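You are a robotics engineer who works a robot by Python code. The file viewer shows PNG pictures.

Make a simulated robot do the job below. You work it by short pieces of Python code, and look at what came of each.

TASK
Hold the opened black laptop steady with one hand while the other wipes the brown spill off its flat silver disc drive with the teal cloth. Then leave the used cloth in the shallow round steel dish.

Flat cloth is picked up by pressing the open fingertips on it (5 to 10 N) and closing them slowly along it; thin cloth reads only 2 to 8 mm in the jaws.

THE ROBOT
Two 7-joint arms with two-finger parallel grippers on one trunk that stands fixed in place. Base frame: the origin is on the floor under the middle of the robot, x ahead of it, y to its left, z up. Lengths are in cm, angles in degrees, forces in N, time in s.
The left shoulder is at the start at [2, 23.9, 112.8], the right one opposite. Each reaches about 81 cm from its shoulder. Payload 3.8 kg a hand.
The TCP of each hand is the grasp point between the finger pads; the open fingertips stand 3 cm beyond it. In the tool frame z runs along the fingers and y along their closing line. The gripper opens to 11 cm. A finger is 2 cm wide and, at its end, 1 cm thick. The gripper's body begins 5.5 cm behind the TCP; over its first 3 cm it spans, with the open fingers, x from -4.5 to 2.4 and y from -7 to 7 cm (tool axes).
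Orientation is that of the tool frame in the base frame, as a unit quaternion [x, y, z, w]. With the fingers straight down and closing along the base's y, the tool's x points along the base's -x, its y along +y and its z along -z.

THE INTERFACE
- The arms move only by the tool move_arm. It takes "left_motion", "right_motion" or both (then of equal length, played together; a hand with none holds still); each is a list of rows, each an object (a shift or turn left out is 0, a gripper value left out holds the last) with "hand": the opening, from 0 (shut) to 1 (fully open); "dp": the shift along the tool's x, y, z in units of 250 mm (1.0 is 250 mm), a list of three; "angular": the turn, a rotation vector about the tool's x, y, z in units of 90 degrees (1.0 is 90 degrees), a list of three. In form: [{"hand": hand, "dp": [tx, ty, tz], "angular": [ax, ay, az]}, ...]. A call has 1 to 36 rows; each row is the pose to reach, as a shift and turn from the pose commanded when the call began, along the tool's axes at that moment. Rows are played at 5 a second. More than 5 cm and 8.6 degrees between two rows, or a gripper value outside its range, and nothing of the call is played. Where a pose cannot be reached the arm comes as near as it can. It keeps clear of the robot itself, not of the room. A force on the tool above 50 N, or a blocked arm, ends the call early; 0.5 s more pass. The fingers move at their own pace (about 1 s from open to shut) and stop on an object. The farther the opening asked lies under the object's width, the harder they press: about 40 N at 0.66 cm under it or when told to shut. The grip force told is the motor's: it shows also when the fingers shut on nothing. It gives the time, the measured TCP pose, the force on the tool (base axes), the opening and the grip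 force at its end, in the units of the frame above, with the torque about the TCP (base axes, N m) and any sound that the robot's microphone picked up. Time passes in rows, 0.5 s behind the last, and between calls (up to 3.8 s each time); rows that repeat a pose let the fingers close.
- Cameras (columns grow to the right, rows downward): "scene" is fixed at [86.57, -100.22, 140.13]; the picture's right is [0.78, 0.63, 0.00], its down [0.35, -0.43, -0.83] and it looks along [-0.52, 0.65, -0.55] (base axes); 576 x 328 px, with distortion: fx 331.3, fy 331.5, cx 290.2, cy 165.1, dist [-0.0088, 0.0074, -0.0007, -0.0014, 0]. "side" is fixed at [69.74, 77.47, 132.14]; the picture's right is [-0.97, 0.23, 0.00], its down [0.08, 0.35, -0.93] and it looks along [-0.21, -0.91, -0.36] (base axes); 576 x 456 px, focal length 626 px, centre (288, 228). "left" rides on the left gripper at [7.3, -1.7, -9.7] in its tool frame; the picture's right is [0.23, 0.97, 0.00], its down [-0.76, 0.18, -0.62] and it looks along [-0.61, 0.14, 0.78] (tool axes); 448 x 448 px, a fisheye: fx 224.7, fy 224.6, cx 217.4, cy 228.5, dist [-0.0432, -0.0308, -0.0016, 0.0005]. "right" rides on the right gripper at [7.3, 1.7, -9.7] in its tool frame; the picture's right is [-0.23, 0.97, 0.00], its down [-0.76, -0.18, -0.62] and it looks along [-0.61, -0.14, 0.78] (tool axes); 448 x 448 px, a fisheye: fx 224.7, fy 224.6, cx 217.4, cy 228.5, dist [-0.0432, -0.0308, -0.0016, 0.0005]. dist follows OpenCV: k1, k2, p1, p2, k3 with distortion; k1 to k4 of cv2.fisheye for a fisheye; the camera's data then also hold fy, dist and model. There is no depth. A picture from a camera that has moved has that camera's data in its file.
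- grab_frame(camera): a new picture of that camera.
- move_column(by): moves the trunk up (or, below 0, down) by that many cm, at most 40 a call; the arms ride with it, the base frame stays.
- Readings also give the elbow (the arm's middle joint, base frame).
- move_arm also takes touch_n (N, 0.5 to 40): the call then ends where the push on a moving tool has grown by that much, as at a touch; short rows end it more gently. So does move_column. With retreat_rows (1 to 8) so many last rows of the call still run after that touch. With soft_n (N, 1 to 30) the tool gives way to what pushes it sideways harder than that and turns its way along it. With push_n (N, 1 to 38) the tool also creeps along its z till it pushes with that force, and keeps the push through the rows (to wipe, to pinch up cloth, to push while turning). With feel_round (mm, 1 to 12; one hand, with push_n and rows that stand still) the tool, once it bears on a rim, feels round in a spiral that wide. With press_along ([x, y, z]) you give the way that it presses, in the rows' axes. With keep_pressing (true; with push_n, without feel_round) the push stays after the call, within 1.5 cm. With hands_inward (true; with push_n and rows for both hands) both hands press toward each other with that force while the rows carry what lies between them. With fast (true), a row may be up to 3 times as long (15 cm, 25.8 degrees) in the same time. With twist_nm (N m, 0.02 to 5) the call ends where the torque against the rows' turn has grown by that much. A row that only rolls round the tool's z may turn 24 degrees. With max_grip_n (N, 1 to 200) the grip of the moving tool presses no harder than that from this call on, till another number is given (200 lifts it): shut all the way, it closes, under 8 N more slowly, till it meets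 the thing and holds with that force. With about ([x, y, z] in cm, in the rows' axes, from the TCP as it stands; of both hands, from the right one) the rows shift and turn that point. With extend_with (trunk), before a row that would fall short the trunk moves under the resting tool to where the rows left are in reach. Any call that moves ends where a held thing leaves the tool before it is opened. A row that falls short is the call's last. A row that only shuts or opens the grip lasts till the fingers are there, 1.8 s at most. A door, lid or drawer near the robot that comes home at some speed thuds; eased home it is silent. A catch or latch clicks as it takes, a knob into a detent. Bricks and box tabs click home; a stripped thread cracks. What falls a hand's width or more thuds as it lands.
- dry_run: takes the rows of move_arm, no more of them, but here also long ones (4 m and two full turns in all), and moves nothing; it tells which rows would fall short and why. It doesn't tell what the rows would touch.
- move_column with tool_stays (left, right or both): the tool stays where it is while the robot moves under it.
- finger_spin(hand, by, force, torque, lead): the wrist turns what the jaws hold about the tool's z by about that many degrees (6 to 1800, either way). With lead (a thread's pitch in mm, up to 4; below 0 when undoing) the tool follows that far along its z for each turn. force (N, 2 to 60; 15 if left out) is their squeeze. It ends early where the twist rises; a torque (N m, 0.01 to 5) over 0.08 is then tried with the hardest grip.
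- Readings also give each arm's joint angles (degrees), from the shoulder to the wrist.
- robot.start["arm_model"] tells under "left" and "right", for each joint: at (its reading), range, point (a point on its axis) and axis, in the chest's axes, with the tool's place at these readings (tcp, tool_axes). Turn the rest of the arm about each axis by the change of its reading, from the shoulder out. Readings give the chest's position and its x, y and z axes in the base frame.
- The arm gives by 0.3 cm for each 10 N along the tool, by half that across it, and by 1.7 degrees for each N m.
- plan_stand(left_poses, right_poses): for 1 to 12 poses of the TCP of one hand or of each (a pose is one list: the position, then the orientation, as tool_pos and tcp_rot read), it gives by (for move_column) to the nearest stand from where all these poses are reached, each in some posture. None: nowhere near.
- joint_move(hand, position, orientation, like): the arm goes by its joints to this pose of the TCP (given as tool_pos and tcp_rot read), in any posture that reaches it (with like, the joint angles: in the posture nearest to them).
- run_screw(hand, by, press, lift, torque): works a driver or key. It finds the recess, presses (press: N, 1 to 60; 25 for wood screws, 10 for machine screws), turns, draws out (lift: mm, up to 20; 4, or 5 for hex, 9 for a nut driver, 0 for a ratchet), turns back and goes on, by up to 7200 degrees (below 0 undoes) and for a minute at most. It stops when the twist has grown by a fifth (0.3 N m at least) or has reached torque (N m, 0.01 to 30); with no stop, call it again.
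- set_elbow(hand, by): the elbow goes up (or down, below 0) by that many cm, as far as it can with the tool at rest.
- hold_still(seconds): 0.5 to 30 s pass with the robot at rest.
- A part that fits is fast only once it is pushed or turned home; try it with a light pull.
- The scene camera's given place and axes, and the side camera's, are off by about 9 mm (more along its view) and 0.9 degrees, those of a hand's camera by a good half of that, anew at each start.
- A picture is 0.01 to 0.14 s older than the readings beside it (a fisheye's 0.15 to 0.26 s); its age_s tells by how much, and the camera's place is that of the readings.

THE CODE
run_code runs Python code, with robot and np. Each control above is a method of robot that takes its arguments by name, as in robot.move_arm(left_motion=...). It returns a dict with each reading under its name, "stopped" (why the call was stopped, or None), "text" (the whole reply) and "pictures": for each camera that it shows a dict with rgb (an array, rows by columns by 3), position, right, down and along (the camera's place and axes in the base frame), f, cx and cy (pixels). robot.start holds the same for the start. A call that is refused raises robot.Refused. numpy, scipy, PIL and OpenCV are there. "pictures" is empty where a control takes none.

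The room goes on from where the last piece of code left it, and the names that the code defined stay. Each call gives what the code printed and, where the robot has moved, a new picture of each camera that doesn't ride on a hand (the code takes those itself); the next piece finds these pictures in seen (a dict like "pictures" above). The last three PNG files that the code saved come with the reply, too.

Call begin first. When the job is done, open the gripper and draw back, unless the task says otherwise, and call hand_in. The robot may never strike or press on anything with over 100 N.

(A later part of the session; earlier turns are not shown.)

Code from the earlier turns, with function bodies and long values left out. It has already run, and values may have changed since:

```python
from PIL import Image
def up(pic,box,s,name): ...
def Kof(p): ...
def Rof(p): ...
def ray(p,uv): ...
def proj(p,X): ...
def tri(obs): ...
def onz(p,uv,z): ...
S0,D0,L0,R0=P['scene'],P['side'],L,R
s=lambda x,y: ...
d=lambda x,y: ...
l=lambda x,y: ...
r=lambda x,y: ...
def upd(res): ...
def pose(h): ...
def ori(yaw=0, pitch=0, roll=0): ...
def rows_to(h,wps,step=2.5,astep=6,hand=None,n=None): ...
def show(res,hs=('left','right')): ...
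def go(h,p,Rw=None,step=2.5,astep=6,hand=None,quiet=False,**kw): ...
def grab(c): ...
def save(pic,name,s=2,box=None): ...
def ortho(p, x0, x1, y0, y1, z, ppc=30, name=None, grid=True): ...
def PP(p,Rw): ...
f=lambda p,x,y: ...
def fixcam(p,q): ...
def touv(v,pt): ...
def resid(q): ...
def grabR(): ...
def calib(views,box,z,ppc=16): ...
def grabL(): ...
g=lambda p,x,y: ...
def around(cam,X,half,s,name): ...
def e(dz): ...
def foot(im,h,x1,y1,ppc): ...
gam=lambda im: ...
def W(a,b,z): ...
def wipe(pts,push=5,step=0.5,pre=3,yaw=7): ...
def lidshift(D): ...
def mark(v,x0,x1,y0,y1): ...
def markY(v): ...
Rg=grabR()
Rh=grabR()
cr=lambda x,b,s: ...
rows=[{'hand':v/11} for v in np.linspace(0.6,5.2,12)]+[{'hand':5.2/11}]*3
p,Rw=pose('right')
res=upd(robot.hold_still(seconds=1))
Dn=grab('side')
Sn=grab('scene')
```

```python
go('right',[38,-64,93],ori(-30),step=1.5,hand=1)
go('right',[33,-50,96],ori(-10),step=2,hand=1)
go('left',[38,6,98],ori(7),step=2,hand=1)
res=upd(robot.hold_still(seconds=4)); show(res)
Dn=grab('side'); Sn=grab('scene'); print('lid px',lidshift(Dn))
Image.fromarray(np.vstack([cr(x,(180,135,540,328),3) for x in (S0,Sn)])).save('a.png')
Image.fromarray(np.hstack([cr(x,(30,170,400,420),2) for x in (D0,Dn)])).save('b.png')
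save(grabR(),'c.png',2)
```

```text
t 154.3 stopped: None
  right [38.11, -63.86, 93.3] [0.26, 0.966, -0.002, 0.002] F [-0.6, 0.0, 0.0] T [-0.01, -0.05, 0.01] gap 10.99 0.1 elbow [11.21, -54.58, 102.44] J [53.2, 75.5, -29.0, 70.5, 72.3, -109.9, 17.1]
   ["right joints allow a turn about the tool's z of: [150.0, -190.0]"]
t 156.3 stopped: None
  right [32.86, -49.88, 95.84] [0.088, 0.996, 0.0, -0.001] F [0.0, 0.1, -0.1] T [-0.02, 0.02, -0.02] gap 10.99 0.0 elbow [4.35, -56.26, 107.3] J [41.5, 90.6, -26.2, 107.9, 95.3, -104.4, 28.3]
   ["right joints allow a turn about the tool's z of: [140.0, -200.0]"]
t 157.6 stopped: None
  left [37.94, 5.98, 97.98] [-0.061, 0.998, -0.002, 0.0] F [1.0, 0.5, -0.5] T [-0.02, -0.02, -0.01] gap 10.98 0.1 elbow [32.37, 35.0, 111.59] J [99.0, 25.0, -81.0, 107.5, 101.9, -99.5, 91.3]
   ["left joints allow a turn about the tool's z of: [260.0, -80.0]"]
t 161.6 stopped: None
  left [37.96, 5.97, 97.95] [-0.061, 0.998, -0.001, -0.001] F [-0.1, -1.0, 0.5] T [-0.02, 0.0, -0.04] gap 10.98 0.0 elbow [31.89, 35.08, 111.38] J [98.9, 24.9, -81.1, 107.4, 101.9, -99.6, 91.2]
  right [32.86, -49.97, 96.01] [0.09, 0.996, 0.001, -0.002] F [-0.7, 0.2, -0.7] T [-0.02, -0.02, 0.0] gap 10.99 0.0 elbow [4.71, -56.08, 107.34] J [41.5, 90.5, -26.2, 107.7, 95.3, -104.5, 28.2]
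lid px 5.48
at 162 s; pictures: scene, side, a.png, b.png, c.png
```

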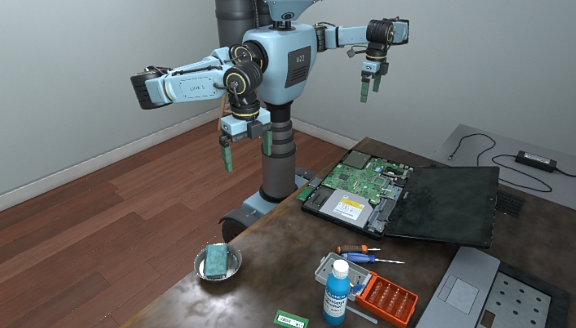

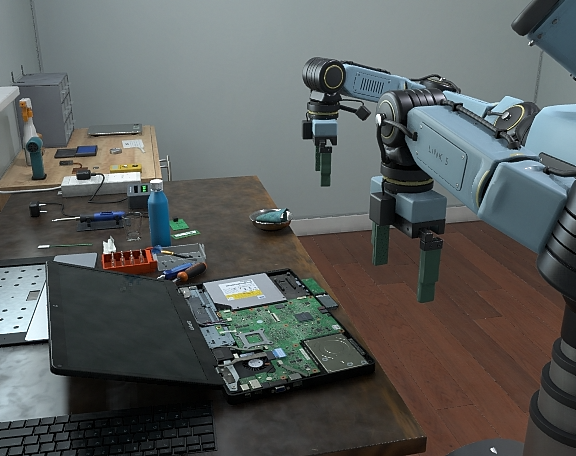

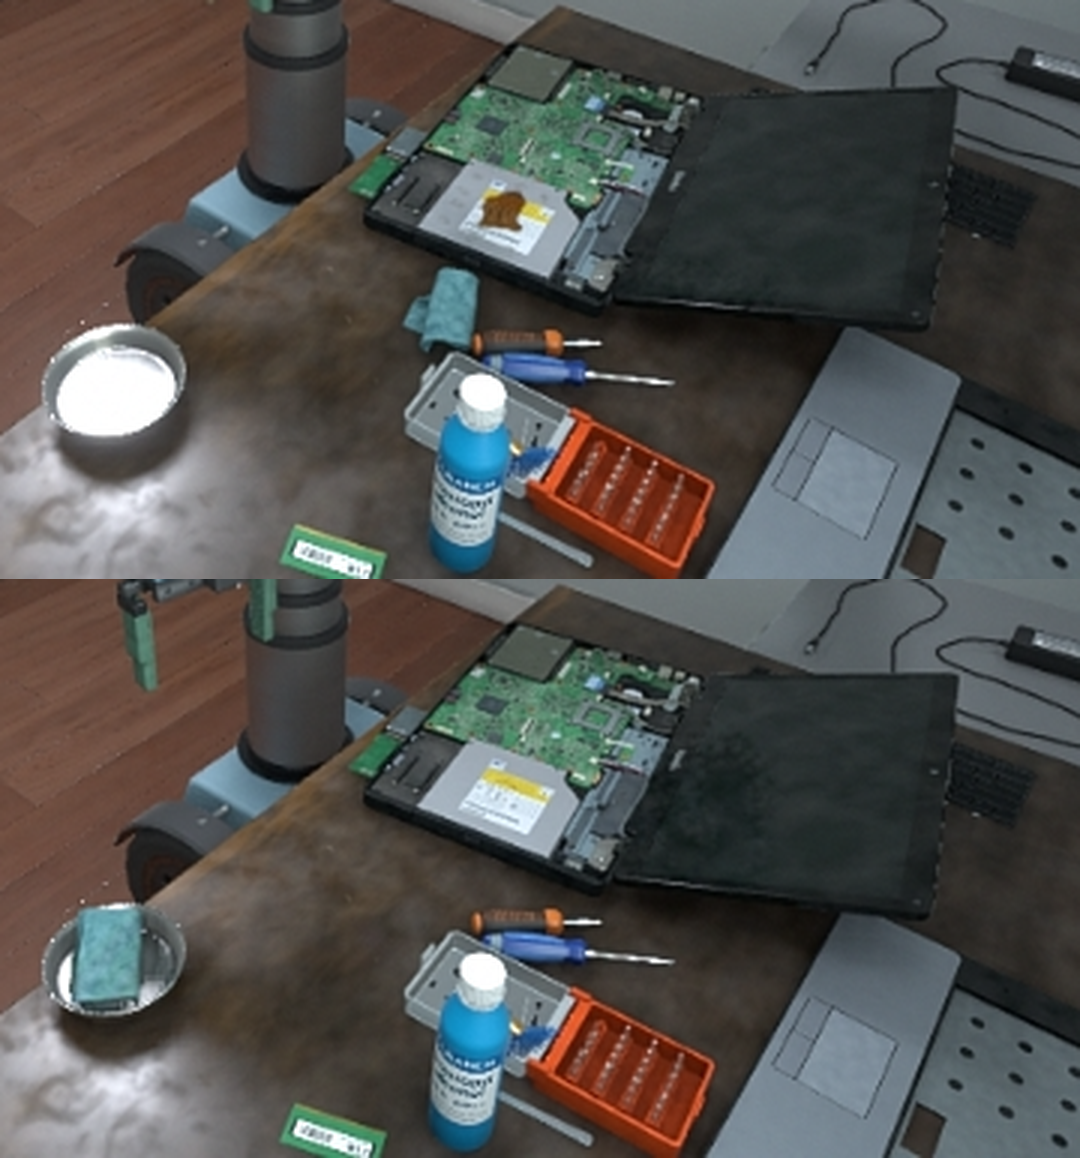

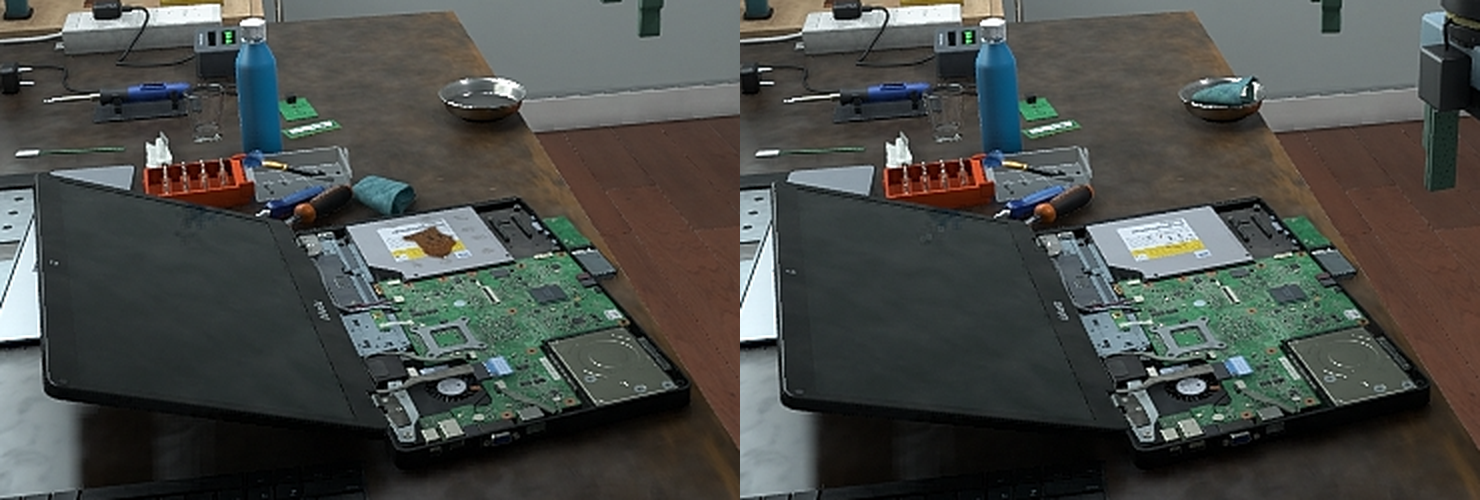

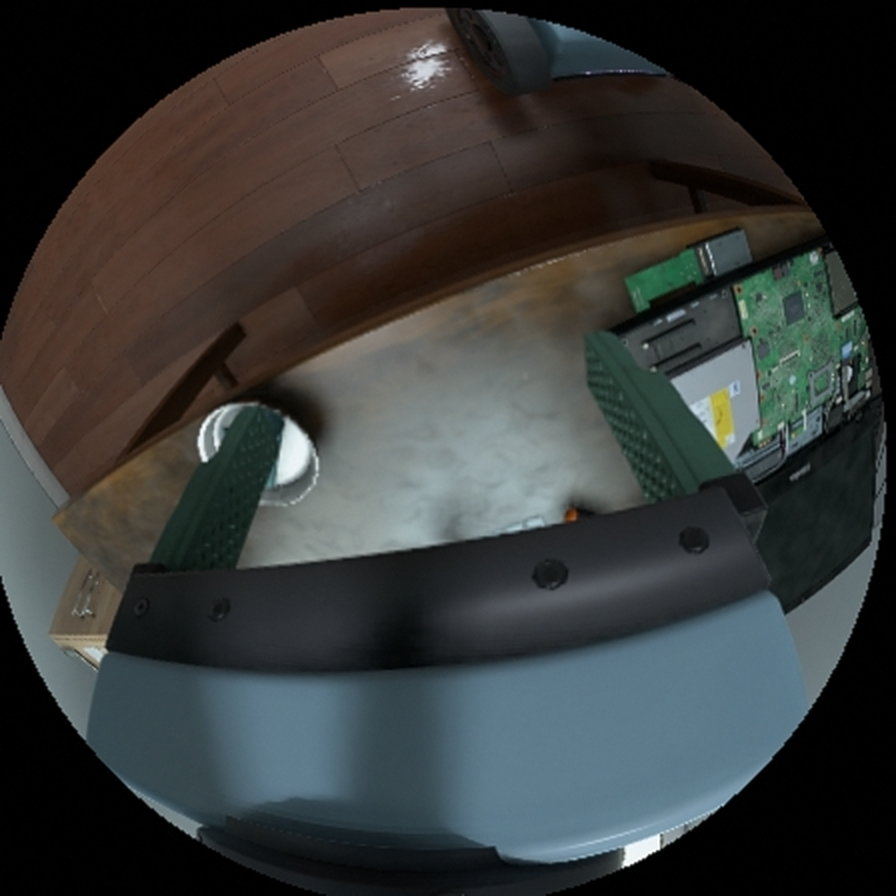

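Request:
hand_in()

```text
Handed in.
```

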